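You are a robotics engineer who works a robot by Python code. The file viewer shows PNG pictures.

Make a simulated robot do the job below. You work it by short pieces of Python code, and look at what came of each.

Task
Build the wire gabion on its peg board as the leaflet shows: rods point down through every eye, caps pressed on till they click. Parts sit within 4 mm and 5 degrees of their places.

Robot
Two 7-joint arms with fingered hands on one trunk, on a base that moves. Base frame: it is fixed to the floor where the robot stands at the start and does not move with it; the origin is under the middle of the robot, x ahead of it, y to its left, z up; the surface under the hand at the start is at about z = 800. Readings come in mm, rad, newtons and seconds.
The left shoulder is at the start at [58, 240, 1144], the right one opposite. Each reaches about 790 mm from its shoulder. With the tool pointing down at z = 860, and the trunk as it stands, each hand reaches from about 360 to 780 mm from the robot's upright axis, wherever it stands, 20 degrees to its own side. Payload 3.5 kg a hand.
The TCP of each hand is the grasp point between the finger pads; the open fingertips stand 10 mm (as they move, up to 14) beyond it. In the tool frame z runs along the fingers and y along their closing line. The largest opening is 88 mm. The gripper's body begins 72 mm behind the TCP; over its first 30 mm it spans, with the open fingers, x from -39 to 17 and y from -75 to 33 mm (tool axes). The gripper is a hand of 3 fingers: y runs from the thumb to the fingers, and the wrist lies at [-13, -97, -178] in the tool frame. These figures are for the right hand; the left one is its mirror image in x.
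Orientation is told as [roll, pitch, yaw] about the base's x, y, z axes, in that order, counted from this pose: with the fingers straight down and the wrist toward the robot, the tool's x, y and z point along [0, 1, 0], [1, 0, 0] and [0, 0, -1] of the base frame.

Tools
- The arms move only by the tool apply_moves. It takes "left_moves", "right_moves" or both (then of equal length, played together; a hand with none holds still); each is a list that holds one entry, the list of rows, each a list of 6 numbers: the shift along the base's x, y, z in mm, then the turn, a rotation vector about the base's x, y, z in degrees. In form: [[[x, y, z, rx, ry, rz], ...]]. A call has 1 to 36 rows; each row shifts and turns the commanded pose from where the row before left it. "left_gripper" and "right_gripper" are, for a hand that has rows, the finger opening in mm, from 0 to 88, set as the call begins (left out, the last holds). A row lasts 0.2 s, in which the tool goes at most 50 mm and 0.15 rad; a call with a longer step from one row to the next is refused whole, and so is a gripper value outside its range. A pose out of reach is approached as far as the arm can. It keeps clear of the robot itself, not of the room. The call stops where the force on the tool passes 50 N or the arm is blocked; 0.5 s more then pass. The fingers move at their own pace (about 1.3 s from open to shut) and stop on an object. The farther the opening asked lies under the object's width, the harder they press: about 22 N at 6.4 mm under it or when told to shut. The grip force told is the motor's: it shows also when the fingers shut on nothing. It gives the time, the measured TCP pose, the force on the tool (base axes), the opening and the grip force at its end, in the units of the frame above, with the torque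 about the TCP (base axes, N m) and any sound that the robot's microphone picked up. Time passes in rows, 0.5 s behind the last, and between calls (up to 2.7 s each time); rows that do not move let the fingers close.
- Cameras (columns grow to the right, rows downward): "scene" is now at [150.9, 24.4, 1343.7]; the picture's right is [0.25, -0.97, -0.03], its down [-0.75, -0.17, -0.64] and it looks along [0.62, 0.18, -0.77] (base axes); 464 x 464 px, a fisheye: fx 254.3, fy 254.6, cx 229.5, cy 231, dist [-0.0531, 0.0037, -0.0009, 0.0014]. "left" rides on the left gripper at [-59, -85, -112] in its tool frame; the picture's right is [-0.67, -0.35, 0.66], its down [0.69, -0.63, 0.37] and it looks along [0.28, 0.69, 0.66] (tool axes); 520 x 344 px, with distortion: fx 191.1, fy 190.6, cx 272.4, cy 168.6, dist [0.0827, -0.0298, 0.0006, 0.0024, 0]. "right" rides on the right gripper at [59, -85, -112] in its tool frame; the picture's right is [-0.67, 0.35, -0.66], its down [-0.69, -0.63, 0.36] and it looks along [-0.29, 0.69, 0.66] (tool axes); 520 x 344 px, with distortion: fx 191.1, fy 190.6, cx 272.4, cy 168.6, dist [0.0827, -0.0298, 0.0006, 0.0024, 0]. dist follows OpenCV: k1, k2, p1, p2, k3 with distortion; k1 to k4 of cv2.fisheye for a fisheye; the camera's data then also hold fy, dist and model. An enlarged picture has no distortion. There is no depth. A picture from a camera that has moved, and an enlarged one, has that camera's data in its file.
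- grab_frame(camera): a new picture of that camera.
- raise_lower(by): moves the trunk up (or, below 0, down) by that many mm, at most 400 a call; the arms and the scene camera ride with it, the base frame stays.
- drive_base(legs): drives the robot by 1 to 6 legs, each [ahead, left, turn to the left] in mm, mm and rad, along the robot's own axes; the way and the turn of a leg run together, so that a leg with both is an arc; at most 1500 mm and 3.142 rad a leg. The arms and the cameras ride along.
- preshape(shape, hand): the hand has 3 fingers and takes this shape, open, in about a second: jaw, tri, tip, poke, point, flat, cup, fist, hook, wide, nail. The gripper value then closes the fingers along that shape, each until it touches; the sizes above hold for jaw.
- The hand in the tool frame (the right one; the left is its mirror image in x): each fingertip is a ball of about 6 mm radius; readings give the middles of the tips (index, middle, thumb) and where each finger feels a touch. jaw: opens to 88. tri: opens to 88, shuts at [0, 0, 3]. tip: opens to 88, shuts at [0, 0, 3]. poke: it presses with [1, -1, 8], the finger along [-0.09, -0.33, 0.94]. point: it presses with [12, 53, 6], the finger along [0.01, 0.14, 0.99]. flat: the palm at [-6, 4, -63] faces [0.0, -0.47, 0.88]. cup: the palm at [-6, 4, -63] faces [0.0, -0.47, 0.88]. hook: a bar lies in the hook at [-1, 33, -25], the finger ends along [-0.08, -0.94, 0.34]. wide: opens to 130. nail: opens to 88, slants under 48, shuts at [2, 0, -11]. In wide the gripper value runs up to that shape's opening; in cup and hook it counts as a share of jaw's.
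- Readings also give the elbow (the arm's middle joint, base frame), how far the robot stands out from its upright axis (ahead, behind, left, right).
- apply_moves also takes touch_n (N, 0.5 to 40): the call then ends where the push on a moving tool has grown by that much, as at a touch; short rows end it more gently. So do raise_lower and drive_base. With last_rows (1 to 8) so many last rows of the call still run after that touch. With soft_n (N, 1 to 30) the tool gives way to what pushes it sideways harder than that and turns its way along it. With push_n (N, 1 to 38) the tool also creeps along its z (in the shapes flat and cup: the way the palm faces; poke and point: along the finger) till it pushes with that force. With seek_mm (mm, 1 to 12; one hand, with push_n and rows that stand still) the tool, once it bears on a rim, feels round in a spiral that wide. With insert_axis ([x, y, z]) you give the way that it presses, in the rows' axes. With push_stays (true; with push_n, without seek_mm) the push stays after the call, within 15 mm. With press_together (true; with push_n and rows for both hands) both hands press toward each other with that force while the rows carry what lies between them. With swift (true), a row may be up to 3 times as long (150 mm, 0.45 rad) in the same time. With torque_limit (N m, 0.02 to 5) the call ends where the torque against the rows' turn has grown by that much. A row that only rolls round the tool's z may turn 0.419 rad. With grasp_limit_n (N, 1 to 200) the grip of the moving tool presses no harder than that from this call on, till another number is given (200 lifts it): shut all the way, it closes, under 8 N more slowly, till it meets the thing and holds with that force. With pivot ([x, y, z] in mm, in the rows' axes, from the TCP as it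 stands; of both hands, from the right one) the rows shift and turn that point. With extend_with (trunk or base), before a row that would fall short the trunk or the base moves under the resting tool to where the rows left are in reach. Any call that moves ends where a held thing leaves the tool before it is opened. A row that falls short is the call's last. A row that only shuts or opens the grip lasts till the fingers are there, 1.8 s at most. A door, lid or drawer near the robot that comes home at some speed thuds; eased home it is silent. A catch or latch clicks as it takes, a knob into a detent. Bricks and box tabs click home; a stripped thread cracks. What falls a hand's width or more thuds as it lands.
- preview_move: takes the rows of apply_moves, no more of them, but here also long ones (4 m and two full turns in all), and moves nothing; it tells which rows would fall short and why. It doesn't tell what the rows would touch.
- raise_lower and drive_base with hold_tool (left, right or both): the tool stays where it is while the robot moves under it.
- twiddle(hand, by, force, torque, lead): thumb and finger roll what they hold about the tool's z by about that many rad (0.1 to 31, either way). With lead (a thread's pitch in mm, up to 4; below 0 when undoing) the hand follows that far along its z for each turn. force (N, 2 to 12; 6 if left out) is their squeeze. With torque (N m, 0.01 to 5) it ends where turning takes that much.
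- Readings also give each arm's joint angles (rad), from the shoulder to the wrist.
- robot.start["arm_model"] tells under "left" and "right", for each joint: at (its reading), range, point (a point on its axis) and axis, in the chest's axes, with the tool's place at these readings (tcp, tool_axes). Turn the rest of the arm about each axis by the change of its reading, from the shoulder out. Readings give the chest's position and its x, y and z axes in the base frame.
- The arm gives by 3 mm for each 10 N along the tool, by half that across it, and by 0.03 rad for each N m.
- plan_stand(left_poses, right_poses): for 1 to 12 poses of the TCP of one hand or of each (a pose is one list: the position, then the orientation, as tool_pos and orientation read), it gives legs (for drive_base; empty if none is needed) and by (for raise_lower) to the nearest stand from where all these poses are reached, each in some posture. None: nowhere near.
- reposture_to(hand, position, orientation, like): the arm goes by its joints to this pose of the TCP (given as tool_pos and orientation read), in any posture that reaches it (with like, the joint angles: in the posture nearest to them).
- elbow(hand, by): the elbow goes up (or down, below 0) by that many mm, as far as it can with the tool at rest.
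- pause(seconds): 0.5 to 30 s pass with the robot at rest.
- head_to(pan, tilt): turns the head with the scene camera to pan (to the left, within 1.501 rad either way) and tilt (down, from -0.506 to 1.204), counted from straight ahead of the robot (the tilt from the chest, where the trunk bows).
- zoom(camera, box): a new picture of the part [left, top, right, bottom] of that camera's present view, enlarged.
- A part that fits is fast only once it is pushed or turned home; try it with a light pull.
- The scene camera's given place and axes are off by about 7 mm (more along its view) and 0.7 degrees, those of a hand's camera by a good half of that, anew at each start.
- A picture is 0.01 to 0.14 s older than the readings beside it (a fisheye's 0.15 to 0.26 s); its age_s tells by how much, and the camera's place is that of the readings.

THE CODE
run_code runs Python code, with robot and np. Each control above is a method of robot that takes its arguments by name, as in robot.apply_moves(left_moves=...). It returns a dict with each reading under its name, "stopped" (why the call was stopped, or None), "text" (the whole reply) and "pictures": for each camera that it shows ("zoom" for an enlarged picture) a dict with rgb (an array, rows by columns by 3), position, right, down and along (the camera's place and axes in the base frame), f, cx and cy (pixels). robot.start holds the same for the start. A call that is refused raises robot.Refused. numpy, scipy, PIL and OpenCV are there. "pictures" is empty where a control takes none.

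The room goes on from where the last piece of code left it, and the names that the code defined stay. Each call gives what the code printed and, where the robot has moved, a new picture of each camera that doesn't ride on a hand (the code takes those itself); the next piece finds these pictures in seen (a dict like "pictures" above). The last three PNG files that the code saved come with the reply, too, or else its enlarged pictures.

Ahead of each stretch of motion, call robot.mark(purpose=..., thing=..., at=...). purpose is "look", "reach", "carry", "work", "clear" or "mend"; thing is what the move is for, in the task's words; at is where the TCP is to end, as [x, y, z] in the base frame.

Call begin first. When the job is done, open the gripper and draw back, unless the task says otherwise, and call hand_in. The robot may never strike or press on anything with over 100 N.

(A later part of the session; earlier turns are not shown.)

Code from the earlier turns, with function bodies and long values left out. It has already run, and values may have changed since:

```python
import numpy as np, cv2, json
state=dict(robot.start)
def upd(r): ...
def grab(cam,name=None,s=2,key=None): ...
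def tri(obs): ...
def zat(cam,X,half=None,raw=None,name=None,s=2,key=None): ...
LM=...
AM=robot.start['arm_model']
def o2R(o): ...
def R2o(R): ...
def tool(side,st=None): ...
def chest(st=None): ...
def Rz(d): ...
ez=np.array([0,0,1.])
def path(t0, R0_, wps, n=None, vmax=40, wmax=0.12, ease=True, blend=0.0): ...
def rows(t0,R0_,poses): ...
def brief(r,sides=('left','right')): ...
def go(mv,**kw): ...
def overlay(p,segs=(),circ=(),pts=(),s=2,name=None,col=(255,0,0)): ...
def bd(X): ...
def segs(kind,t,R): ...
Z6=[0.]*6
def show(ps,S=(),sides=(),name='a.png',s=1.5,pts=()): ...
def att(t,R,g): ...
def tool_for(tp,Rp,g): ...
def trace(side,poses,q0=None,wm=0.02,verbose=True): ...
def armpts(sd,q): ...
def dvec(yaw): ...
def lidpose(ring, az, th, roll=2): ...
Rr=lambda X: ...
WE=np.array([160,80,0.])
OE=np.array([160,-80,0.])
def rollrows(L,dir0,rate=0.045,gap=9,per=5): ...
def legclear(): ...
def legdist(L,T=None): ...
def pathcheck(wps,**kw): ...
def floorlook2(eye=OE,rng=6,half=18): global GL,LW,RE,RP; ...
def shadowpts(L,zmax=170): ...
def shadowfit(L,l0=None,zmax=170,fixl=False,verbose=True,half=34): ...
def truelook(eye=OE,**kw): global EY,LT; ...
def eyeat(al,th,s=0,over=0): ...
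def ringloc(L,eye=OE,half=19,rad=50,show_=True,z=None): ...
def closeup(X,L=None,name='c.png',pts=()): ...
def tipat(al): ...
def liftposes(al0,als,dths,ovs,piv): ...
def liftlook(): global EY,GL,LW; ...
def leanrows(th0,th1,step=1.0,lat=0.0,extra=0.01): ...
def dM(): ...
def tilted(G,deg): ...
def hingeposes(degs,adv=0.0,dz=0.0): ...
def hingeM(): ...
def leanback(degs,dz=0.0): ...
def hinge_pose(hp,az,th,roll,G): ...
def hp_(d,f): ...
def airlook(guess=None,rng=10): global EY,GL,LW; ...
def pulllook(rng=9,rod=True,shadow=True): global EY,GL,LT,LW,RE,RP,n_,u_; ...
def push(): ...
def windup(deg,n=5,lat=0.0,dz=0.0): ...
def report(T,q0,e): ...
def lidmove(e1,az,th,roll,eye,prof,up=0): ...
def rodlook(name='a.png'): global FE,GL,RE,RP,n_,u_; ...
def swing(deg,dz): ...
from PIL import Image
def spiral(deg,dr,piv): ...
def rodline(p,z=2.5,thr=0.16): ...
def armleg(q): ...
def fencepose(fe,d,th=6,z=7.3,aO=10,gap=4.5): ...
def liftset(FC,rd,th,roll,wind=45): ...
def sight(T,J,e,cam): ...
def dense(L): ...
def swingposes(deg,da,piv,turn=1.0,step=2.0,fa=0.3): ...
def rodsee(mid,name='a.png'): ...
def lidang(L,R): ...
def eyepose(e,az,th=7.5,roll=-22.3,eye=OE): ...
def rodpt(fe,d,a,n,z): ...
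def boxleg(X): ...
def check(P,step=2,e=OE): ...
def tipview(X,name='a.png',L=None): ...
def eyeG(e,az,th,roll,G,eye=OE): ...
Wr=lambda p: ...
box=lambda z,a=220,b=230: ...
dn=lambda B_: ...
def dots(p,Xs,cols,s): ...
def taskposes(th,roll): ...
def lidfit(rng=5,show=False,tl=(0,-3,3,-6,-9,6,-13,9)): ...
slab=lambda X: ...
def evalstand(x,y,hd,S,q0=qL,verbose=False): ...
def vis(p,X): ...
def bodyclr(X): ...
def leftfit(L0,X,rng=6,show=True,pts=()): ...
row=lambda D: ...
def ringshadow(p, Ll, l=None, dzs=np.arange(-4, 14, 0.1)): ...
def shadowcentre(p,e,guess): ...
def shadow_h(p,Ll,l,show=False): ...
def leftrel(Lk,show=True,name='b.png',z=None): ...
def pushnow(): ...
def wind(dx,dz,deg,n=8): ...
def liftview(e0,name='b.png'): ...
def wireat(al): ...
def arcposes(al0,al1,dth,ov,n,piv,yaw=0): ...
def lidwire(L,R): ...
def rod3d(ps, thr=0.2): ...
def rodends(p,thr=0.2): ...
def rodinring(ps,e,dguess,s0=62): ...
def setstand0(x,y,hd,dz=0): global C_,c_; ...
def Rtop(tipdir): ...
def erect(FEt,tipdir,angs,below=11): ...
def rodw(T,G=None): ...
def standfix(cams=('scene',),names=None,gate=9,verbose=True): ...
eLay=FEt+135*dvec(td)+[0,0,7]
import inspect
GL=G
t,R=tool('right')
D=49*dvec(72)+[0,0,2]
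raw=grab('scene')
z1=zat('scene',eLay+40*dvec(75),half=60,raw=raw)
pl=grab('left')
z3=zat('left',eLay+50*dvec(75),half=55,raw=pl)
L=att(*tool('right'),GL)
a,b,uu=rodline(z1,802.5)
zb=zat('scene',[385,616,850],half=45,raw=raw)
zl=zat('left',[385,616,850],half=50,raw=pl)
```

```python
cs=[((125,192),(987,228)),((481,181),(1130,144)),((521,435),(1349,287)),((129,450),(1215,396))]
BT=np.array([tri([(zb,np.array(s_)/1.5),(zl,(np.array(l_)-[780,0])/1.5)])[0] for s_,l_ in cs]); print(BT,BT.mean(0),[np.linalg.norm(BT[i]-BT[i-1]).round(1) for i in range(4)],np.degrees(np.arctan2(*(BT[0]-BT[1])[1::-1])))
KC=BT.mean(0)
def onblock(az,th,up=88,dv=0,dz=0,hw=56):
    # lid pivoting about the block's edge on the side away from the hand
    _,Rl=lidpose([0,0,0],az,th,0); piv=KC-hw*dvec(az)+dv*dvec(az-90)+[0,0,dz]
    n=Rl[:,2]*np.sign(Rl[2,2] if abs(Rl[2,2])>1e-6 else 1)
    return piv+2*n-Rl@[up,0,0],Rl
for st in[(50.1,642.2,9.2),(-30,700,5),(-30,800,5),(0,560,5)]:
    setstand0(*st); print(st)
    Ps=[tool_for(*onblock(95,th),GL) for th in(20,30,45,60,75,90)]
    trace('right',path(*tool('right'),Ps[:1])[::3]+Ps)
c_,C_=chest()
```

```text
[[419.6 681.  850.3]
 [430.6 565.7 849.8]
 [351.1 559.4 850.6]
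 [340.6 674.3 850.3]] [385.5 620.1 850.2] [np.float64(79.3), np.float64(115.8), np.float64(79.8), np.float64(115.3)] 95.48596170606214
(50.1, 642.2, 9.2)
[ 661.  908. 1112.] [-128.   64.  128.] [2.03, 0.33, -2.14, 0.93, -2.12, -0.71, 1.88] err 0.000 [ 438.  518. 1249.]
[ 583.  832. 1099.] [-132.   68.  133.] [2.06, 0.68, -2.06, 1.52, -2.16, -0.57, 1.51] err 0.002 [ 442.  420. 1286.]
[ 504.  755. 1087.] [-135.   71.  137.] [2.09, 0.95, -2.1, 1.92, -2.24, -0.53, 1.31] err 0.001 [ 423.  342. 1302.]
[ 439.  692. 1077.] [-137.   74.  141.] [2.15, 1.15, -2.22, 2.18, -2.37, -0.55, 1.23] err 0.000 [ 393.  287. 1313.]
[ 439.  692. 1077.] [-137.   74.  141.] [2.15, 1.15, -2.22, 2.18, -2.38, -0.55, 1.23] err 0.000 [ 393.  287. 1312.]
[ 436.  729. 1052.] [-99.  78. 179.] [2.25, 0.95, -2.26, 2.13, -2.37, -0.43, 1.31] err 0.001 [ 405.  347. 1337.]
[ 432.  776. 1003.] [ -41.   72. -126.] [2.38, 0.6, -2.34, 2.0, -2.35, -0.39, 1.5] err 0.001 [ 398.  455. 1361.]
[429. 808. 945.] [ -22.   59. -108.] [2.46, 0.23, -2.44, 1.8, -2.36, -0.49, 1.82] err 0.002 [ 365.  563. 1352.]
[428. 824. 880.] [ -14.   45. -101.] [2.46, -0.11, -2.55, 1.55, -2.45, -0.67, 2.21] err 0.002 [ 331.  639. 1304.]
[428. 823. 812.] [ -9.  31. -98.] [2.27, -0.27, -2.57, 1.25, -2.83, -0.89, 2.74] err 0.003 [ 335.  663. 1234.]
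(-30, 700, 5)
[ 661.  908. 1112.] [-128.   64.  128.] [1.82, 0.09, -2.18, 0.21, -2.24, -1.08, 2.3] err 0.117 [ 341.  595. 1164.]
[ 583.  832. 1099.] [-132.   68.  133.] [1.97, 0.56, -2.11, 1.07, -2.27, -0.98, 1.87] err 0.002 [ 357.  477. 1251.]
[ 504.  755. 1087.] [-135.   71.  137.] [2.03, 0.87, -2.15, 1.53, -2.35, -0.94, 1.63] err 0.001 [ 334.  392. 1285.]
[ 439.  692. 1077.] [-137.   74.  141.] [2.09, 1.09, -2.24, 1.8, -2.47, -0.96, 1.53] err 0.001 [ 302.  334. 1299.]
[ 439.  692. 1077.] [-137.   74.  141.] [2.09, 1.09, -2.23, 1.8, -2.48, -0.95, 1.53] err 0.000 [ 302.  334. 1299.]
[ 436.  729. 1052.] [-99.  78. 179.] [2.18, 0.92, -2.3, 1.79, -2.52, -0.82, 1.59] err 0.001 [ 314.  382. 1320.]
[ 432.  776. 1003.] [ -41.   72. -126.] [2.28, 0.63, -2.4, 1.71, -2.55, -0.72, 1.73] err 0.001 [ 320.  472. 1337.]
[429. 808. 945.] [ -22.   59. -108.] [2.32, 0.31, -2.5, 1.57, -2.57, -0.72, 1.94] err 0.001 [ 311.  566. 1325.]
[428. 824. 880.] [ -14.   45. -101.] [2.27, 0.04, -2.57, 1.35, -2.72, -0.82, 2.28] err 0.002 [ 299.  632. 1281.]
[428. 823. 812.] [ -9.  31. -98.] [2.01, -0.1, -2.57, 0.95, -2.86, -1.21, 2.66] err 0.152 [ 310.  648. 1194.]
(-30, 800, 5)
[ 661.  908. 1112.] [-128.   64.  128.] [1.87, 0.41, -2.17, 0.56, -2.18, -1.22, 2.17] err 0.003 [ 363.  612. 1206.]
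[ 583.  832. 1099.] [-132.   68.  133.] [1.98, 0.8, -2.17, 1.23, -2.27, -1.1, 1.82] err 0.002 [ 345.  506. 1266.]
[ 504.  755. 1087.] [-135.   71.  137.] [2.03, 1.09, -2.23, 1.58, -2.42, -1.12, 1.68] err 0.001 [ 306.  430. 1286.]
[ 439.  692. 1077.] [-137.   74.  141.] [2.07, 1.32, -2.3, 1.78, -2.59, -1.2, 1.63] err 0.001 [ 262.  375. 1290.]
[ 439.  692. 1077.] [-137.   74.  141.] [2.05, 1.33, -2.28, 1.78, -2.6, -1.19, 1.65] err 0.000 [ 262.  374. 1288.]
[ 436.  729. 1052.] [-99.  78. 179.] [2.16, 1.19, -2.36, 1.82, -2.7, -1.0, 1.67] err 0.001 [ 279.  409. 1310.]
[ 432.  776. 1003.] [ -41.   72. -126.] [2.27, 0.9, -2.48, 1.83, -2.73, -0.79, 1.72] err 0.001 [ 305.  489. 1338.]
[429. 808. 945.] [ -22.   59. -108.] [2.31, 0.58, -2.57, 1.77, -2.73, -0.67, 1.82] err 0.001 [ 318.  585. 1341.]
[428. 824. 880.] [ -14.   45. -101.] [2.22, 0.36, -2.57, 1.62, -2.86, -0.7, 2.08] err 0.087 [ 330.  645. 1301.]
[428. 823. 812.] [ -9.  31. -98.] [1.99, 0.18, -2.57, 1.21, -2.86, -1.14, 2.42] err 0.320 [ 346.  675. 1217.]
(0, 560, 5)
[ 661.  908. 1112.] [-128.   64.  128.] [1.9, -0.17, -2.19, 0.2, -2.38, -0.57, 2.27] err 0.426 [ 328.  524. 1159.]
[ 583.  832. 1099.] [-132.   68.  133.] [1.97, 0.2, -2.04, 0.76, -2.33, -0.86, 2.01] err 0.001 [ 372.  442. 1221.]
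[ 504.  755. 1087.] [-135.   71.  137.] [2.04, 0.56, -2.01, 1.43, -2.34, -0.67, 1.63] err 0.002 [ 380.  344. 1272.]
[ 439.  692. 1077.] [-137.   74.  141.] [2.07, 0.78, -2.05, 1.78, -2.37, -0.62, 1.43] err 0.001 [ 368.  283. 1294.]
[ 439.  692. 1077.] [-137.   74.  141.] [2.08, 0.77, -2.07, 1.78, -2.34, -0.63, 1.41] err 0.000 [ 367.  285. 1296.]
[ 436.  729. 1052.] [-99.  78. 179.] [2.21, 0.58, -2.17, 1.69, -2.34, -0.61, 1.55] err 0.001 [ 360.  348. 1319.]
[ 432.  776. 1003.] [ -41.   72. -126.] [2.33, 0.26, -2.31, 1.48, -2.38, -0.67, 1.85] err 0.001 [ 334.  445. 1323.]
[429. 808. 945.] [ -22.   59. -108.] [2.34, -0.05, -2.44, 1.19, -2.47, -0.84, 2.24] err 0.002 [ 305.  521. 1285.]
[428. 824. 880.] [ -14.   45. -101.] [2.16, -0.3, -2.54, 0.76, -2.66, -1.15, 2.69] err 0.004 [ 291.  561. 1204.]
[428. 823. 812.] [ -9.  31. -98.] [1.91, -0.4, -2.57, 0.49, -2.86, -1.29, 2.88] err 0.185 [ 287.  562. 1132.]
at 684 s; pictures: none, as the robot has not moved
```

```python
AZ=88
piv=np.array([KC[0]+5.3,KC[1]-57.5,850.2])   # middle of the block's right top edge
def faredge(F,az,th,roll=0):
    _,Rl=lidpose([0,0,0],az,th,roll); return np.array(F,float)-Rl@[160,0,0],Rl
def onedge(th,az=AZ,up=86,gap=2.0):
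    _,Rl=lidpose([0,0,0],az,th,0); n=-(dvec(az)*np.cos(np.radians(th))-ez*np.sin(np.radians(th)))
    return piv+[-9,0,0]+gap*n-Rl@[up,0,0],Rl
L0=att(*tool('right'),GL); F0=L0[0]+L0[1]@[160,0,0]; print(F0)
Ld=onedge(62,gap=5); Fd=Ld[0]+Ld[1]@[160,0,0]; print(Fd)
W=[faredge(F0+[-25,-45,50],78,19,7),faredge([440,690,886],82,23,3),faredge([392,555,882],86,28,0),faredge([Fd[0],Fd[1]+8,838],AZ,36,0),faredge(Fd+[0,0,3],AZ,50,0),Ld,onedge(74,gap=3),onedge(85,gap=2)]
WT=[tool_for(*w_,GL) for w_ in W]
t,R=tool('right'); P=path(t,R,WT,vmax=32,wmax=0.07,blend=0.8)
qs=trace('right',P,verbose=False)
def blkd(X):
    Y=(X-KC)@Rz(5.5); d_=np.abs(Y[:,:2])-[39.8,57.8]; dz=Y[:,2]; q=np.c_[d_,dz]; return (np.linalg.norm(np.maximum(q,0),axis=1)+np.minimum(q.max(1),0)).min()
for i,T in enumerate(P):
    L=att(*T,GL); D=np.vstack([np.linspace(s[j],s[j+1],80 if len(s)==2 else 2) for s in segs('flat',*L) for j in range(len(s)-1)]); J,tt,_=armpts('right',qs[i])
    print(i,T[0].round(0),'th %.0f'%lidang(L,T[1])[1],'WE',(L[0]+L[1]@WE).round(0),'minz %.0f'%D[:,2].min(),'blk %.1f'%blkd(D),'umax/min',bd(D)[:,1].min().round(0),'err %.1f'%np.linalg.norm(tt-T[0]),qs[i].round(2).tolist())
rw=rows(t,R,P); print(len(rw),np.abs(np.array(rw)[:,:3]).max())
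print(robot.preview_move(right_moves=[rw])['text'][:600])
```

```text
[528.5 830.5 826.2]
[379.4 494.9 819.9]
0 [ 664.  917. 1125.] th 17 WE [598. 798. 824.] minz 819 blk 161.9 umax/min 516.0 err 0.1 [2.06, 0.3, -2.16, 0.87, -2.14, -0.73, 1.97]
1 [ 644.  908. 1147.] th 18 WE [588. 779. 849.] minz 844 blk 138.9 umax/min 498.0 err 0.0 [2.14, 0.38, -2.15, 1.02, -2.18, -0.69, 1.96]
2 [ 622.  897. 1161.] th 19 WE [575. 757. 866.] minz 861 blk 115.1 umax/min 477.0 err 0.0 [2.22, 0.46, -2.15, 1.17, -2.2, -0.65, 1.92]
3 [ 597.  880. 1165.] th 20 WE [558. 733. 872.] minz 867 blk 87.0 umax/min 455.0 err 0.0 [2.26, 0.54, -2.14, 1.34, -2.22, -0.59, 1.86]
4 [ 571.  863. 1166.] th 22 WE [541. 708. 876.] minz 871 blk 60.9 umax/min 432.0 err 0.0 [2.31, 0.62, -2.13, 1.49, -2.24, -0.54, 1.8]
5 [ 547.  845. 1167.] th 23 WE [524. 683. 880.] minz 875 blk 40.8 umax/min 408.0 err 0.0 [2.35, 0.7, -2.14, 1.63, -2.25, -0.51, 1.75]
6 [ 526.  823. 1165.] th 24 WE [511. 654. 882.] minz 877 blk 32.9 umax/min 380.0 err 0.0 [2.38, 0.77, -2.15, 1.75, -2.27, -0.48, 1.71]
7 [ 508.  798. 1161.] th 25 WE [499. 623. 882.] minz 877 blk 31.1 umax/min 350.0 err 0.0 [2.42, 0.85, -2.18, 1.86, -2.3, -0.47, 1.69]
8 [ 490.  773. 1157.] th 26 WE [487. 592. 882.] minz 877 blk 32.4 umax/min 320.0 err 0.0 [2.46, 0.92, -2.22, 1.96, -2.33, -0.47, 1.67]
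9 [ 473.  750. 1151.] th 28 WE [477. 563. 880.] minz 875 blk 29.6 umax/min 292.0 err 0.0 [2.49, 0.99, -2.26, 2.05, -2.38, -0.47, 1.66]
10 [ 461.  736. 1132.] th 30 WE [469. 537. 870.] minz 865 blk 24.2 umax/min 267.0 err 0.0 [2.5, 1.0, -2.3, 2.11, -2.41, -0.46, 1.64]
11 [ 453.  730. 1104.] th 33 WE [463. 517. 853.] minz 848 blk 37.4 umax/min 247.0 err 0.0 [2.48, 0.98, -2.33, 2.14, -2.43, -0.43, 1.61]
12 [ 449.  730. 1077.] th 37 WE [461. 503. 839.] minz 834 blk 36.5 umax/min 233.0 err 0.0 [2.46, 0.92, -2.35, 2.14, -2.44, -0.4, 1.58]
13 [ 448.  739. 1054.] th 40 WE [459. 496. 832.] minz 828 blk 36.3 umax/min 226.0 err 0.0 [2.46, 0.83, -2.36, 2.11, -2.42, -0.37, 1.59]
14 [ 448.  751. 1033.] th 44 WE [459. 494. 827.] minz 824 blk 30.1 umax/min 224.0 err 0.0 [2.46, 0.73, -2.37, 2.07, -2.41, -0.36, 1.62]
15 [ 449.  763. 1012.] th 48 WE [459. 492. 824.] minz 821 blk 24.4 umax/min 222.0 err 0.1 [2.46, 0.62, -2.39, 2.02, -2.39, -0.37, 1.66]
16 [449. 774. 991.] th 52 WE [459. 491. 822.] minz 819 blk 19.8 umax/min 221.0 err 0.1 [2.46, 0.51, -2.41, 1.96, -2.38, -0.38, 1.72]
17 [449. 784. 970.] th 56 WE [459. 491. 821.] minz 818 blk 15.1 umax/min 220.0 err 0.1 [2.46, 0.4, -2.43, 1.9, -2.38, -0.41, 1.79]
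18 [450. 794. 950.] th 60 WE [459. 491. 820.] minz 817 blk 10.0 umax/min 220.0 err 0.1 [2.46, 0.29, -2.46, 1.83, -2.39, -0.44, 1.88]
19 [450. 801. 931.] th 64 WE [459. 490. 822.] minz 819 blk 6.9 umax/min 219.0 err 0.1 [2.46, 0.19, -2.49, 1.76, -2.4, -0.49, 1.98]
20 [450. 806. 913.] th 68 WE [459. 488. 825.] minz 823 blk 5.6 umax/min 217.0 err 0.1 [2.46, 0.1, -2.51, 1.69, -2.43, -0.54, 2.08]
21 [450. 810. 896.] th 71 WE [459. 488. 830.] minz 828 blk 4.9 umax/min 216.0 err 0.1 [2.45, 0.02, -2.54, 1.62, -2.46, -0.59, 2.19]
22 [451. 813. 878.] th 75 WE [459. 487. 834.] minz 833 blk 4.2 umax/min 215.0 err 0.1 [2.43, -0.05, -2.56, 1.54, -2.5, -0.65, 2.31]
23 [451. 814. 861.] th 79 WE [459. 485. 839.] minz 838 blk 3.5 umax/min 214.0 err 0.1 [2.39, -0.1, -2.57, 1.47, -2.61, -0.7, 2.46]
24 [451. 815. 843.] th 83 WE [459. 485. 843.] minz 843 blk 2.8 umax/min 214.0 err 0.1 [2.33, -0.14, -2.57, 1.39, -2.72, -0.76, 2.6]
25 [451. 815. 834.] th 85 WE [459. 486. 846.] minz 845 blk 2.5 umax/min 214.0 err 0.1 [2.31, -0.16, -2.57, 1.34, -2.77, -0.8, 2.67]
26 28.753719250769564
right hand would fall short: row 22, 23, 24, 25, 26 (row 22: the arm would meet the robot's body; short by 17.0 mm and 0.07 rad; another posture of the arm reaches the last pose; with extend_with the robot looks for a place from which the rows are in reach)
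right fingertips at the last pose, as now bent (base frame): [[455.0, 811.0, 833.0], [440.0, 813.0, 836.0], [451.0, 816.0, 837.0]]
at 684 s; pictures: scene
```

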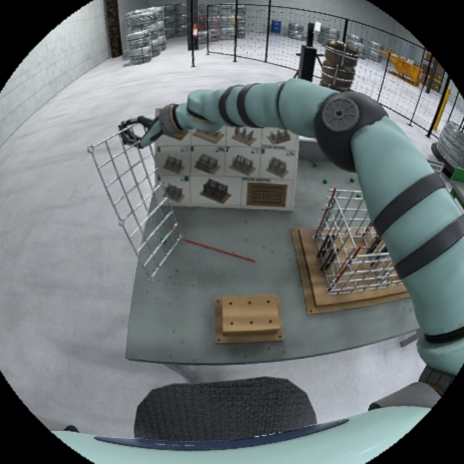

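```python
def asif(P,st):
    # poses that, from the present stand, are what P is from stand st (x,y,deg)
    x,y,hd=state['robot x, y, heading']; Q=Rz(np.degrees(hd)-st[2])
    return [(np.array([x,y,0])+Q@(t_-[st[0],st[1],0]),Q@R_) for t_,R_ in P]
def pvw(side,P,st=None,n=420):
    Pp=asif(P,st) if st else P
    tx=robot.preview_move(**{side+'_moves':[rows(*tool(side),Pp)]})['text']; return tx.split('\n')[0][:n]
Pk=P[4::2]+[P[-1]]
Tend=P[-1]; Pk+= [(Tend[0]-35*dvec(AZ)+[0,0,25],Tend[1])]
for st in[(45,700,9.2),(42,740,9.2),(38,790,9.2),(30,700,20),(20,740,20),(10,660,28)]:
    print(st,pvw('right',Pk,st)); setstand0(*st); qs=trace('right',Pk,verbose=False); print('   ',qs[-2].round(2).tolist(),'err %.1f'%np.linalg.norm(armpts('right',qs[-2])[1]-Pk[-2][0]))
c_,C_=chest()
```

```text
(45, 700, 9.2) right hand would fall short: row 10, 11, 12, 13 (row 10: the arm would meet the robot's body; short by 21.0 mm and 0.087 rad; another posture of the arm reaches the last pose; with extend_with the robot looks for a place from which the rows are in reach)
    [2.3, -0.02, -2.57, 1.55, -2.86, -0.64, 2.56] err 0.7
(42, 740, 9.2) right hand would fall short: row 11, 12, 13 (row 11: joint 3, 5 at its end (1 is at the shoulder); short by 28.0 mm and 0.105 rad; another posture of the arm reaches the last pose; with extend_with the robot looks for a place from which the rows are in reach)
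    [2.25, 0.15, -2.57, 1.69, -2.86, -0.54, 2.39] err 4.7
(38, 790, 9.2) right hand would fall short: row 4, 5, 6, 7, 8, 9, 10, 11, 12, 13 (row 4: joint 3, 5 at its end (1 is at the shoulder); short by 5.0 mm and 0.0 rad; another posture of the arm reaches the last pose; with extend_with the robot looks for a place from which the rows are in reach)
    [2.17, 0.39, -2.57, 1.88, -2.86, -0.27, 2.04] err 7.3
(30, 700, 20) right hand would fall short: row 4, 5, 6, 7, 9, 10, 11, 12, 13 (row 4: joint 3, 5 at its end (1 is at the shoulder); short by 19.0 mm and 0.035 rad; another posture of the arm reaches the last pose; with extend_with the robot looks for a place from which the rows are in reach)
    [2.15, 0.36, -2.57, 1.74, -2.86, -0.47, 2.34] err 5.9
(20, 740, 20) right hand would fall short: row 4, 5, 6, 7, 8, 9, 10, 11, 12, 13 (row 4: joint 3, 5 at its end (1 is at the shoulder); short by 53.0 mm and 0.07 rad; another posture of the arm reaches the last pose; with extend_with the robot looks for a place from which the rows are in reach)
    [2.1, 0.54, -2.57, 1.94, -2.86, -0.13, 1.99] err 6.6
(10, 660, 28) right hand would fall short: row 4, 5, 6, 7, 8, 9, 10, 11, 12, 13 (row 4: joint 3, 5 at its end (1 is at the shoulder); short by 48.0 mm and 0.07 rad; another posture of the arm reaches the last pose; with extend_with the robot looks for a place from which the rows are in reach)
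    [2.07, 0.48, -2.57, 1.65, -2.86, -0.6, 2.42] err 5.8
at 684 s; pictures: scene
```

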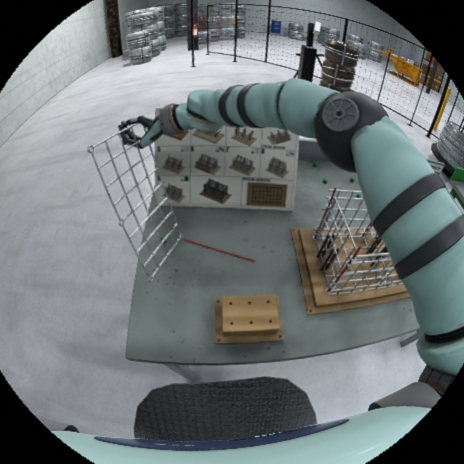

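```python
rgq=np.array(AM['right']['range'])
def margin(qs): q=np.array(qs); return np.minimum(q-rgq[:,0],rgq[:,1]-q)
def c1path(az,thend=85):
    global AZ
    Ld=onedge(62,az,gap=5); Fd=Ld[0]+Ld[1]@[160,0,0]
    W=[faredge([440,690,886],82,23,3),faredge([392,555,882],az,28,0),faredge([Fd[0],Fd[1]+8,838],az,36,0),faredge(Fd+[0,0,3],az,50,0),Ld,onedge(74,az,gap=3),onedge(thend,az,gap=2)]
    return [tool_for(*w_,GL) for w_ in W]
for az in(88,78):
  for dz in(0,100,200):
    for st in[(50,642,9.2),(50,642,0),(45,700,5),(40,760,0),(30,800,-10)]:
        setstand0(*st,dz); Pk=c1path(az); qs=trace('right',Pk,verbose=False); er=max(np.linalg.norm(armpts('right',q_)[1]-T[0]) for q_,T in zip(qs,Pk))
        print(az,dz,st,'err %.1f'%er,'margins',margin(qs).min(0).round(2).tolist(),'end',qs[-1].round(2).tolist())
c_,C_=chest()
```

```text
88 0 (50, 642, 9.2) err 0.1 margins [0.44, 0.23, 0.0, 0.35, 0.09, 2.07, 0.32] end [2.3, -0.17, -2.57, 1.34, -2.77, -0.8, 2.68]
88 0 (50, 642, 0) err 0.1 margins [0.49, 0.06, 0.0, 0.51, 0.18, 1.9, 0.31] end [2.3, -0.34, -2.57, 1.11, -2.68, -0.97, 2.7]
88 0 (45, 700, 5) err 0.1 margins [0.44, 0.29, 0.0, 0.37, 0.06, 2.15, 0.45] end [2.32, -0.11, -2.57, 1.46, -2.8, -0.71, 2.55]
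88 0 (40, 760, 0) err 0.6 margins [0.46, 0.36, 0.0, 0.43, 0.0, 2.03, 0.56] end [2.31, -0.05, -2.57, 1.54, -2.86, -0.67, 2.44]
88 0 (30, 800, -10) err 0.1 margins [0.56, 0.27, 0.0, 0.65, 0.02, 1.82, 0.62] end [2.31, -0.13, -2.57, 1.4, -2.84, -0.79, 2.38]
88 100 (50, 642, 9.2) err 4.5 margins [0.77, 0.26, 0.0, 0.38, 0.0, 2.16, 0.44] end [1.92, -0.14, -2.57, 1.13, -2.86, -0.7, 2.57]
88 100 (50, 642, 0) err 6.4 margins [0.74, 0.09, 0.0, 0.55, 0.0, 1.98, 0.36] end [1.89, -0.31, -2.57, 0.89, -2.86, -0.88, 2.64]
88 100 (45, 700, 5) err 4.6 margins [0.75, 0.33, 0.0, 0.4, 0.0, 2.29, 0.62] end [1.94, -0.07, -2.57, 1.29, -2.86, -0.58, 2.38]
88 100 (40, 760, 0) err 4.7 margins [0.73, 0.4, 0.0, 0.47, 0.0, 2.2, 0.82] end [1.94, 0.0, -2.57, 1.39, -2.86, -0.48, 2.18]
88 100 (30, 800, -10) err 5.6 margins [0.77, 0.32, 0.0, 0.68, 0.0, 1.97, 0.82] end [1.91, -0.08, -2.57, 1.21, -2.86, -0.68, 2.18]
88 200 (50, 642, 9.2) err 0.2 margins [1.17, 0.24, 0.32, 0.49, 0.48, 1.77, 1.81] end [1.32, -0.16, -2.0, 0.59, -1.53, 1.09, -0.55]
88 200 (50, 642, 0) err 13.2 margins [1.05, 0.14, 0.0, 0.58, 0.0, 2.15, 0.71] end [1.43, -0.26, -2.57, 0.61, -2.86, -0.71, 2.26]
88 200 (45, 700, 5) err 5.3 margins [1.08, 0.34, 0.0, 0.5, 0.0, 2.39, 0.9] end [1.54, -0.06, -2.57, 0.99, -2.86, -0.47, 2.1]
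88 200 (40, 760, 0) err 4.6 margins [1.04, 0.4, 0.0, 0.57, 0.0, 2.3, 1.06] end [1.56, 0.0, -2.57, 1.11, -2.86, -0.35, 1.91]
88 200 (30, 800, -10) err 6.1 margins [1.01, 0.33, 0.0, 0.79, 0.0, 2.06, 1.07] end [1.51, -0.07, -2.57, 0.91, -2.86, -0.56, 1.89]
78 0 (50, 642, 9.2) err 0.3 margins [0.44, 0.33, 0.0, 0.32, 0.0, 2.03, 0.15] end [2.2, -0.07, -2.57, 1.26, -2.86, -0.83, 2.85]
78 0 (50, 642, 0) err 0.1 margins [0.49, 0.14, 0.0, 0.48, 0.08, 1.85, 0.12] end [2.18, -0.26, -2.57, 1.01, -2.79, -1.02, 2.88]
78 0 (45, 700, 5) err 1.4 margins [0.42, 0.4, 0.0, 0.34, 0.0, 2.08, 0.3] end [2.21, 0.0, -2.57, 1.37, -2.86, -0.78, 2.7]
78 0 (40, 760, 0) err 2.7 margins [0.45, 0.47, 0.0, 0.41, 0.0, 2.08, 0.45] end [2.19, 0.07, -2.57, 1.41, -2.86, -0.78, 2.56]
78 0 (30, 800, -10) err 1.6 margins [0.55, 0.35, 0.0, 0.63, 0.0, 1.89, 0.46] end [2.18, -0.05, -2.57, 1.24, -2.86, -0.91, 2.54]
78 100 (50, 642, 9.2) err 0.1 margins [0.89, 0.49, 0.29, 0.35, 0.54, 1.79, 1.62] end [1.61, 0.09, -1.99, 1.03, -1.42, 1.07, -0.26]
78 100 (50, 642, 0) err 5.3 margins [0.77, 0.14, 0.0, 0.51, 0.0, 1.8, 0.21] end [1.75, -0.26, -2.57, 0.68, -2.86, -1.06, 2.8]
78 100 (45, 700, 5) err 3.3 margins [0.8, 0.4, 0.0, 0.37, 0.0, 2.14, 0.47] end [1.86, 0.0, -2.57, 1.14, -2.86, -0.72, 2.53]
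78 100 (40, 760, 0) err 3.2 margins [0.75, 0.47, 0.0, 0.45, 0.0, 2.18, 0.63] end [1.85, 0.06, -2.57, 1.21, -2.86, -0.68, 2.37]
78 100 (30, 800, -10) err 3.8 margins [0.78, 0.34, 0.0, 0.67, 0.0, 1.89, 0.57] end [1.79, -0.06, -2.57, 0.92, -2.86, -0.97, 2.43]
78 200 (50, 642, 9.2) err 0.5 margins [1.21, 0.22, 0.45, 0.35, 0.42, 1.72, 1.81] end [1.27, -0.18, -1.92, 0.39, -1.53, 1.15, -0.6]
78 200 (50, 642, 0) err 9.3 margins [1.09, 0.03, 0.54, 0.17, 0.55, 1.79, 1.7] end [1.22, -0.37, -1.87, 0.21, -1.62, 1.07, -0.68]
78 200 (45, 700, 5) err 0.2 margins [1.15, 0.37, 0.3, 0.49, 0.54, 1.81, 1.81] end [1.33, -0.03, -1.99, 0.67, -1.5, 1.05, -0.52]
78 200 (40, 760, 0) err 3.2 margins [1.09, 0.41, 0.0, 0.56, 0.0, 2.14, 0.77] end [1.47, 0.01, -2.57, 0.8, -2.86, -0.72, 2.23]
78 200 (30, 800, -10) err 7.3 margins [1.04, 0.23, 0.0, 0.18, 0.0, 1.67, 0.67] end [1.25, -0.17, -2.57, 0.21, -2.86, -1.19, 2.34]
at 684 s; pictures: none, as the robot has not moved
```

```python
c_,C_=chest()
Pk=c1path(88)
t,R=tool('right'); PA=path(t,R,WT[:2],vmax=32,wmax=0.07,blend=0.8); qA=trace('right',PA,verbose=False)[-1]
qe=trace('right',[Pk[-1]],q0=[1.6,0.09,-1.99,1.03,-1.42,1.07,-0.26],verbose=True)[0]
qb=trace('right',path(*Pk[-1],Pk[::-1][1:],vmax=40,wmax=0.1),q0=qe,verbose=True)
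```

```text
[451. 815. 834.] [ -11.   35. -106.] [1.85, 0.21, -1.89, 1.36, -1.43, 1.16, -0.24] err 0.000 [ 436.  544. 1186.]
[451. 815. 847.] [ -11.   38. -107.] [1.85, 0.26, -1.86, 1.43, -1.45, 1.13, -0.21] err 0.000 [ 441.  530. 1192.]
[451. 814. 872.] [ -13.   44. -108.] [1.86, 0.36, -1.81, 1.54, -1.48, 1.05, -0.16] err 0.000 [ 448.  504. 1203.]
[450. 810. 898.] [ -16.   49. -110.] [1.85, 0.46, -1.76, 1.65, -1.5, 0.98, -0.12] err 0.000 [ 454.  476. 1212.]
[450. 804. 923.] [ -19.   54. -112.] [1.84, 0.56, -1.72, 1.75, -1.52, 0.92, -0.09] err 0.000 [ 456.  447. 1218.]
[450. 794. 950.] [ -22.   59. -115.] [1.83, 0.67, -1.68, 1.85, -1.53, 0.86, -0.08] err 0.000 [ 456.  416. 1223.]
[449. 780. 979.] [ -27.   64. -119.] [1.81, 0.78, -1.63, 1.95, -1.52, 0.8, -0.09] err 0.000 [ 452.  380. 1228.]
[ 449.  764. 1010.] [ -35.   69. -126.] [1.79, 0.9, -1.57, 2.03, -1.49, 0.76, -0.12] err 0.000 [ 444.  346. 1230.]
[ 448.  747. 1040.] [ -46.   74. -137.] [1.75, 1.01, -1.5, 2.1, -1.43, 0.72, -0.18] err 0.000 [ 433.  312. 1230.]
[ 447.  730. 1071.] [ -64.   77. -154.] [1.7, 1.12, -1.41, 2.16, -1.34, 0.69, -0.26] err 0.000 [ 418.  281. 1227.]
[ 451.  731. 1106.] [ -84.   78. -174.] [1.68, 1.15, -1.32, 2.15, -1.26, 0.69, -0.32] err 0.000 [ 414.  273. 1228.]
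[ 457.  740. 1144.] [-104.   78.  166.] [1.68, 1.15, -1.25, 2.11, -1.19, 0.7, -0.35] err 0.000 [ 414.  274. 1230.]
[ 478.  765. 1156.] [-113.   77.  156.] [1.71, 1.06, -1.25, 2.01, -1.19, 0.68, -0.32] err 0.000 [ 426.  298. 1229.]
[ 502.  796. 1160.] [-118.   76.  149.] [1.73, 0.96, -1.26, 1.88, -1.21, 0.65, -0.29] err 0.000 [ 439.  327. 1227.]
[ 527.  826. 1165.] [-121.   74.  144.] [1.74, 0.85, -1.27, 1.75, -1.21, 0.63, -0.28] err 0.000 [ 448.  357. 1224.]
[ 539.  841. 1168.] [-123.   74.  141.] [1.75, 0.8, -1.27, 1.67, -1.21, 0.63, -0.28] err 0.000 [ 452.  373. 1222.]
at 684 s; pictures: none, as the robot has not moved
```

```python
def jtrace(side,q0,q1,n=9,G=None):
    for s in np.linspace(0,1,n):
        q=(1-s)*np.array(q0)+s*np.array(q1); J,tt,RR=armpts(side,q); L=att(tt,RR,G or GL); D=dense(L)
        print('%.2f'%s,tt.round(0),'az,th,roll',np.round(lidang(L,RR)),'minz %.0f'%D[:,2].min(),'WE',(L[0]+L[1]@WE).round(0),'OE',(L[0]+L[1]@OE).round(0),'blk %.0f'%blkd(D))
TA=tool_for(*faredge([500,790,900],74,14,3),GL)
qA=trace('right',path(t,R,[TA]),verbose=False)[-1]; print(qA.round(2))
for TB,q0_ in[(tool_for(*faredge([440,690,900],80,20,3),GL),qb[-1])]:
    qB=trace('right',[TB],q0=q0_)[0]; jtrace('right',qA,qB)
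    qB2=trace('right',[TB],q0=[2.05,0.8,-1.7,1.67,-1.3,0.35,0.3],wm=0.002)[0]; jtrace('right',qA,qB2)
```

```text
[ 2.3  0.6 -2.   1.4 -2.1 -0.4  1.7]
[ 542.  822. 1190.] [-131.   72.  131.] [1.75, 0.87, -1.25, 1.73, -1.21, 0.58, -0.23] err 0.000 [ 447.  353. 1227.]
0.00 [ 606.  881. 1204.] az,th,roll [74. 14.  3.] minz 891 WE [576. 767. 896.] OE [423. 813. 904.] blk 137
0.12 [ 611.  880. 1208.] az,th,roll [71. 10.  3.] minz 888 WE [580. 787. 894.] OE [429. 842. 903.] blk 162
0.25 [ 616.  875. 1209.] az,th,roll [67.  9.  4.] minz 886 WE [580. 792. 892.] OE [433. 855. 902.] blk 172
0.38 [ 617.  868. 1205.] az,th,roll [65. 10.  4.] minz 884 WE [576. 784. 889.] OE [432. 853. 899.] blk 167
0.50 [ 614.  860. 1199.] az,th,roll [64. 11.  4.] minz 881 WE [567. 767. 886.] OE [424. 839. 897.] blk 149
0.62 [ 605.  852. 1193.] az,th,roll [65. 14.  4.] minz 880 WE [555. 744. 885.] OE [411. 814. 895.] blk 122
0.75 [ 590.  843. 1188.] az,th,roll [68. 17.  3.] minz 881 WE [541. 719. 886.] OE [394. 781. 895.] blk 92
0.88 [ 568.  834. 1186.] az,th,roll [73. 19.  3.] minz 885 WE [528. 695. 890.] OE [376. 744. 899.] blk 65
1.00 [ 541.  822. 1190.] az,th,roll [80. 20.  3.] minz 891 WE [518. 675. 896.] OE [362. 705. 904.] blk 52
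[ 542.  822. 1190.] [-131.   72.  131.] [1.8, 0.88, -1.32, 1.74, -1.12, 0.53, -0.26] err 0.002 [ 444.  353. 1240.]
0.00 [ 606.  881. 1204.] az,th,roll [74. 14.  3.] minz 891 WE [576. 767. 896.] OE [423. 813. 904.] blk 137
0.12 [ 612.  879. 1210.] az,th,roll [71. 10.  3.] minz 889 WE [581. 786. 895.] OE [431. 840. 904.] blk 162
0.25 [ 617.  873. 1210.] az,th,roll [67.  9.  3.] minz 888 WE [583. 789. 893.] OE [436. 853. 903.] blk 171
0.38 [ 619.  865. 1207.] az,th,roll [65.  9.  3.] minz 886 WE [580. 781. 891.] OE [436. 850. 900.] blk 166
0.50 [ 616.  857. 1201.] az,th,roll [64. 11.  3.] minz 883 WE [571. 763. 888.] OE [429. 835. 897.] blk 148
0.62 [ 607.  849. 1194.] az,th,roll [65. 14.  3.] minz 881 WE [559. 741. 886.] OE [415. 811. 895.] blk 121
0.75 [ 592.  841. 1189.] az,th,roll [68. 17.  3.] minz 882 WE [544. 716. 887.] OE [397. 779. 895.] blk 91
0.88 [ 569.  832. 1187.] az,th,roll [73. 19.  3.] minz 885 WE [530. 693. 891.] OE [378. 743. 898.] blk 64
1.00 [ 541.  822. 1190.] az,th,roll [80. 20.  3.] minz 891 WE [518. 675. 896.] OE [361. 706. 904.] blk 52
at 684 s; pictures: none, as the robot has not moved
```

```python
qB=trace('right',[TB],q0=qb[-1],verbose=False)[0]
robot.mark(purpose='carry',thing='lid: set it on the empty block meanwhile',at=TB[0].tolist())
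t,R=tool('right')
TA0=tool_for(*faredge(F0+[-8,-12,40],75,15,7),GL)
r=go({'right_moves':[rows(t,R,path(t,R,[TA0,TA],vmax=30,wmax=0.06,blend=0.5))]})
q_now=np.array(state['right_joint angles']); print(q_now-qA)
if np.abs(q_now-qA).max()<0.35:
    r=upd(robot.reposture_to(hand='right',position=TB[0].tolist(),orientation=R2o(TB[1]).tolist(),like=qB.tolist())); brief(r,['right'])
Lk,G=lidfit(show=True)
```

```text
stopped: None clock 685.4
right [605.9, 880.1, 1204.6] [-143.12, 67.49, 113.73] F [1.2, -0.8, -3.4] M [0.18, -0.25, -0.02] w 7.9 g 22.2 q [2.29, 0.602, -2.086, 1.401, -2.063, -0.464, 1.623] elb [408.1, 457.3, 1338.3]
  > right_touch: [[7.3, 20.7, -59.2], [-10.0, 22.9, -57.9], [1.7, -18.9, -39.5]]
  > right joints allow a turn about the tool's z of: [1.222, -0.873]
[ 0.   0.  -0.   0.   0.1 -0.  -0. ]
Traceback (most recent call last):
  File "code444", line 8, in <module>
    r=upd(robot.reposture_to(hand='right',position=TB[0].tolist(),orientation=R2o(TB[1]).tolist(),like=qB.tolist())); brief(r,['right'])
          ~~~~~~~~~~~~~~~~~~^^^^^^^^^^^^^^^^^^^^^^^^^^^^^^^^^^^^^^^^^^^^^^^^^^^^^^^^^^^^^^^^^^^^^^^^^^^^^^^^^^^^^^^
Refused: it found no way there; nothing moved
at 685 s; pictures: scene
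```

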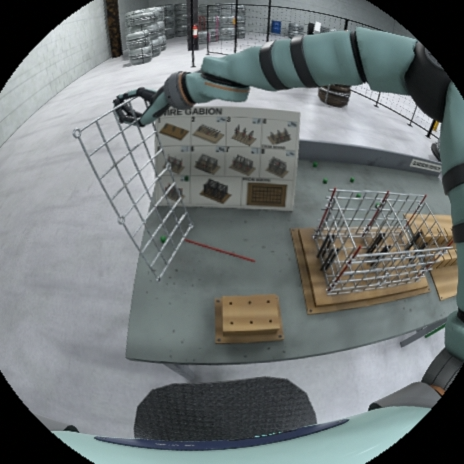

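```python
qA=np.array(state['right_joint angles'])
cands=[]
for F_,az_,th_ in[([450,720,950],78,18),([480,760,980],70,16),([430,700,1000],60,18)]:
    T_c=tool_for(*faredge(F_,az_,th_,3),GL); q_c=trace('right',[T_c],q0=qb[-1])[0]; jtrace('right',qA,q_c,5); cands.append((T_c,q_c))
    print(R2o(T_c[1]),np.abs(o2R(R2o(T_c[1]))-T_c[1]).max())
```

```text
[ 554.  839. 1245.] [-136.   71.  125.] [1.84, 0.82, -1.22, 1.62, -1.19, 0.63, -0.2] err 0.000 [ 445.  373. 1251.]
0.00 [ 605.  877. 1208.] az,th,roll [74. 14.  3.] minz 894 WE [576. 763. 900.] OE [423. 809. 908.] blk 135
0.25 [ 616.  878. 1228.] az,th,roll [67.  8.  3.] minz 904 WE [586. 799. 909.] OE [439. 864. 917.] blk 186
0.50 [ 618.  869. 1232.] az,th,roll [63. 10.  3.] minz 911 WE [576. 783. 916.] OE [435. 858. 925.] blk 178
0.75 [ 598.  857. 1232.] az,th,roll [66. 15.  3.] minz 921 WE [551. 743. 927.] OE [405. 809. 935.] blk 137
1.00 [ 554.  839. 1245.] az,th,roll [78. 18.  3.] minz 941 WE [528. 702. 946.] OE [372. 738. 954.] blk 110
[-2.4  1.2  2.2] 3.3306690738754696e-15
[ 596.  853. 1279.] [-140.   69.  113.] [1.94, 0.76, -1.28, 1.46, -1.25, 0.59, -0.07] err 0.001 [ 442.  399. 1273.]
0.00 [ 605.  877. 1208.] az,th,roll [74. 14.  3.] minz 894 WE [576. 763. 900.] OE [423. 809. 908.] blk 135
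0.25 [ 623.  882. 1242.] az,th,roll [66.  7.  2.] minz 917 WE [598. 806. 922.] OE [453. 872. 928.] blk 202
0.50 [ 633.  875. 1259.] az,th,roll [60.  7.  2.] minz 934 WE [600. 800. 940.] OE [461. 879. 945.] blk 213
0.75 [ 626.  865. 1266.] az,th,roll [61. 12.  2.] minz 950 WE [580. 768. 955.] OE [440. 846. 961.] blk 188
1.00 [ 596.  853. 1279.] az,th,roll [70. 16.  3.] minz 971 WE [555. 732. 976.] OE [405. 788. 984.] blk 162
[-2.4  1.2  2. ] 3.552713678800501e-15
[ 566.  781. 1295.] [-136.   71.  107.] [2.01, 1.02, -1.29, 1.81, -1.65, 0.63, 0.5] err 0.004 [ 414.  329. 1301.]
0.00 [ 605.  877. 1208.] az,th,roll [74. 14.  3.] minz 894 WE [576. 763. 900.] OE [423. 809. 908.] blk 135
0.25 [ 611.  865. 1239.] az,th,roll [67.  9.  5.] minz 917 WE [567. 785. 923.] OE [421. 850. 937.] blk 175
0.50 [ 610.  843. 1263.] az,th,roll [61.  9.  6.] minz 942 WE [551. 770. 947.] OE [413. 849. 965.] blk 176
0.75 [ 595.  814. 1281.] az,th,roll [59. 13.  6.] minz 966 WE [526. 725. 971.] OE [392. 810. 987.] blk 158
1.00 [ 566.  781. 1295.] az,th,roll [60. 18.  3.] minz 991 WE [499. 658. 996.] OE [ 361.  740. 1004.] blk 151
[-2.4  1.2  1.9] 3.7192471324942744e-15
at 685 s; pictures: none, as the robot has not moved
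```

```python
for T_c,q_c in cands:
    try:
        robot.mark(purpose='carry',thing='lid: set it on the empty block meanwhile',at=T_c[0].tolist())
        r=upd(robot.reposture_to(hand='right',position=T_c[0].tolist(),orientation=R2o(T_c[1]).tolist(),like=q_c.tolist())); brief(r,['right']); break
    except robot.Refused as e_: print('refused',e_)
Lk,G=lidfit(show=True)
```

```text
refused it found no way there; nothing moved
refused it found no way there; nothing moved
refused it found no way there; nothing moved
OE [421.4 811.2 905.9] WE [574.4 765.4 896.4] az,th,roll [74.2 14.3  3.5] grip rot [-20.3  -1.3  -8.4] score 0.28
at 685 s; pictures: scene, b.png
```

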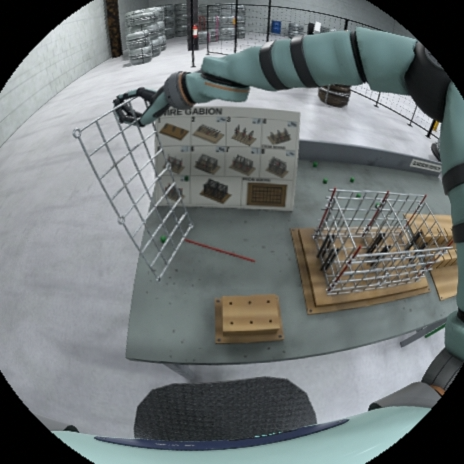

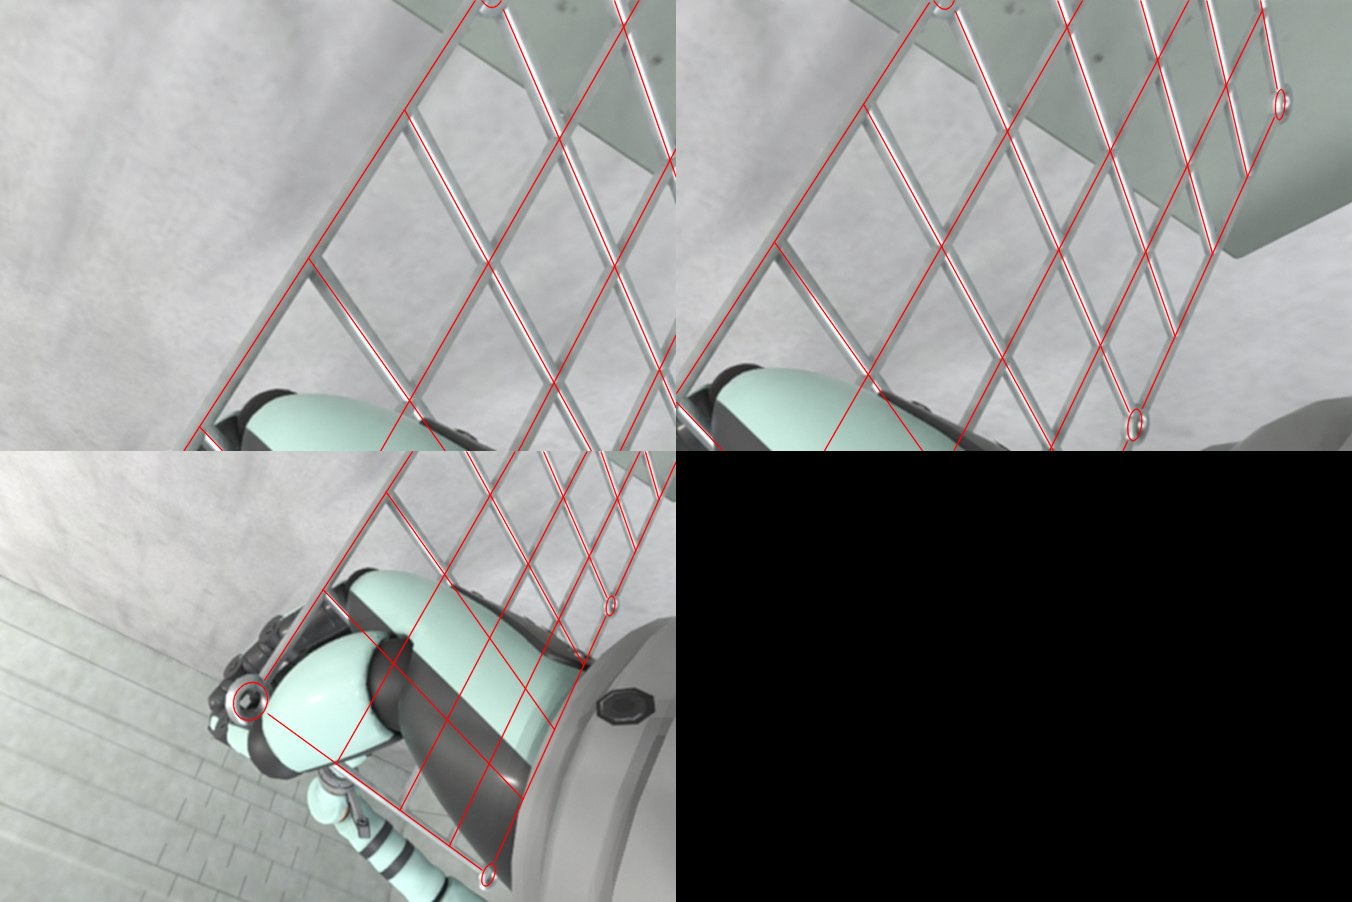

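```python
GL=G
Pk=c1path(88); Tend=Pk[-1]; tail=Pk[1:]+[(Tend[0]-35*dvec(88)+[0,0,25],Tend[1])]
t,R=tool('right'); good=[]
for az_v in(62,52,42,30):
    for th_v in(5,15,28):
        V=tool_for(*faredge([460,700,895],az_v,th_v,3),GL)
        Pp=path(t,R,[V]+tail,n=34)
        tx=pvw('right',Pp,n=170); print(az_v,th_v,tx)
```

```text
62 5 right hand would fall short: row 28, 29, 30, 31, 32 (row 28: the arm would meet the robot's body; short by 19.0 mm and 0.07 rad; another posture of the arm reaches the la
62 15 right hand would fall short: row 27, 28, 29, 30, 31 (row 27: the arm would meet the robot's body; short by 9.0 mm and 0.035 rad; another posture of the arm reaches the la
62 28 right hand would fall short: row 27, 28, 29, 30, 31 (row 27: the arm would meet the robot's body; short by 9.0 mm and 0.035 rad; another posture of the arm reaches the la
52 5 every row is in reach
52 15 every row is in reach
52 28 right hand would fall short: row 28, 29, 30, 31, 32 (row 28: the arm would meet the robot's body; short by 19.0 mm and 0.07 rad; another posture of the arm reaches the la
42 5 every row is in reach
42 15 every row is in reach
42 28 every row is in reach
30 5 every row is in reach
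30 15 every row is in reach
30 28 every row is in reach
at 685 s; pictures: scene
```

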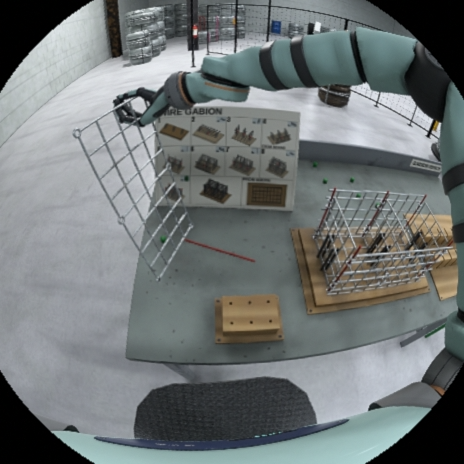

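```python
V=tool_for(*faredge([465,705,897],45,13,3),GL); V2=tool_for(*faredge([392,560,886],88,27,0),GL)
P1=path(t,R,[V,V2],vmax=30,wmax=0.075,blend=0.8); print(len(P1))
P2=path(*V2,tail[1:],n=36-len(P1))
tx=pvw('right',P1+P2); print(tx)
for T in P1[::2]:
    L=att(*T,GL); D=dense(L); print(T[0].round(0),np.round(lidang(L,T[1])),'minz %.0f'%D[:,2].min(),'blk %.0f'%blkd(D),'xmax %.0f'%D[:,0].max(),'u',bd(D)[:,1].min().round())
if 'every row' in tx:
    robot.mark(purpose='carry',thing='lid: set it on the empty block meanwhile',at=V2[0].tolist())
    r=go({'right_moves':[rows(t,R,P1)]})
    Lk,G=lidfit()
    Image.fromarray(overlay(grab('scene'),segs('flat',*Lk),s=2)).save('a.png')
```

```text
19
every row is in reach
[ 605.  869. 1205.] [72. 14.  3.] minz 891 blk 130 xmax 618 u 477.0
[ 603.  826. 1204.] [64. 14.  3.] minz 890 blk 108 xmax 608 u 442.0
[ 600.  783. 1204.] [55. 13.  3.] minz 889 blk 88 xmax 599 u 409.0
[ 597.  741. 1204.] [47. 13.  3.] minz 888 blk 71 xmax 589 u 380.0
[ 578.  731. 1198.] [51. 15.  2.] minz 885 blk 47 xmax 573 u 356.0
[ 552.  733. 1190.] [59. 17.  1.] minz 883 blk 39 xmax 554 u 337.0
[ 527.  735. 1182.] [66. 20.  0.] minz 882 blk 32 xmax 535 u 320.0
[ 502.  738. 1174.] [74. 22. -0.] minz 880 blk 35 xmax 516 u 306.0
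[ 476.  740. 1166.] [82. 25. -0.] minz 880 blk 35 xmax 497 u 294.0
[ 457.  741. 1160.] [88. 27.  0.] minz 881 blk 36 xmax 482 u 287.0
stopped: None clock 689.8
right [457.3, 742.1, 1160.2] [-113.85, 78.09, 157.51] F [0.0, -0.5, -1.9] M [0.29, -0.2, 0.0] w 8.5 g 22.4 q [2.592, 0.99, -2.36, 2.093, -2.251, -0.572, 1.574] elb [340.2, 344.0, 1403.6]
  > right_touch: [[8.4, 20.2, -58.8], [-10.5, 22.1, -58.1], [2.3, -18.6, -38.1]]
  > right joints allow a turn about the tool's z of: [1.571, -0.873]
OE [310.6 567.  885.4] WE [470.5 559.3 886.1] az,th,roll [87.1 26.4 -0.3] grip rot [-19.3  -0.1  -8.5] score 0.33
at 690 s; pictures: scene, a.png
```

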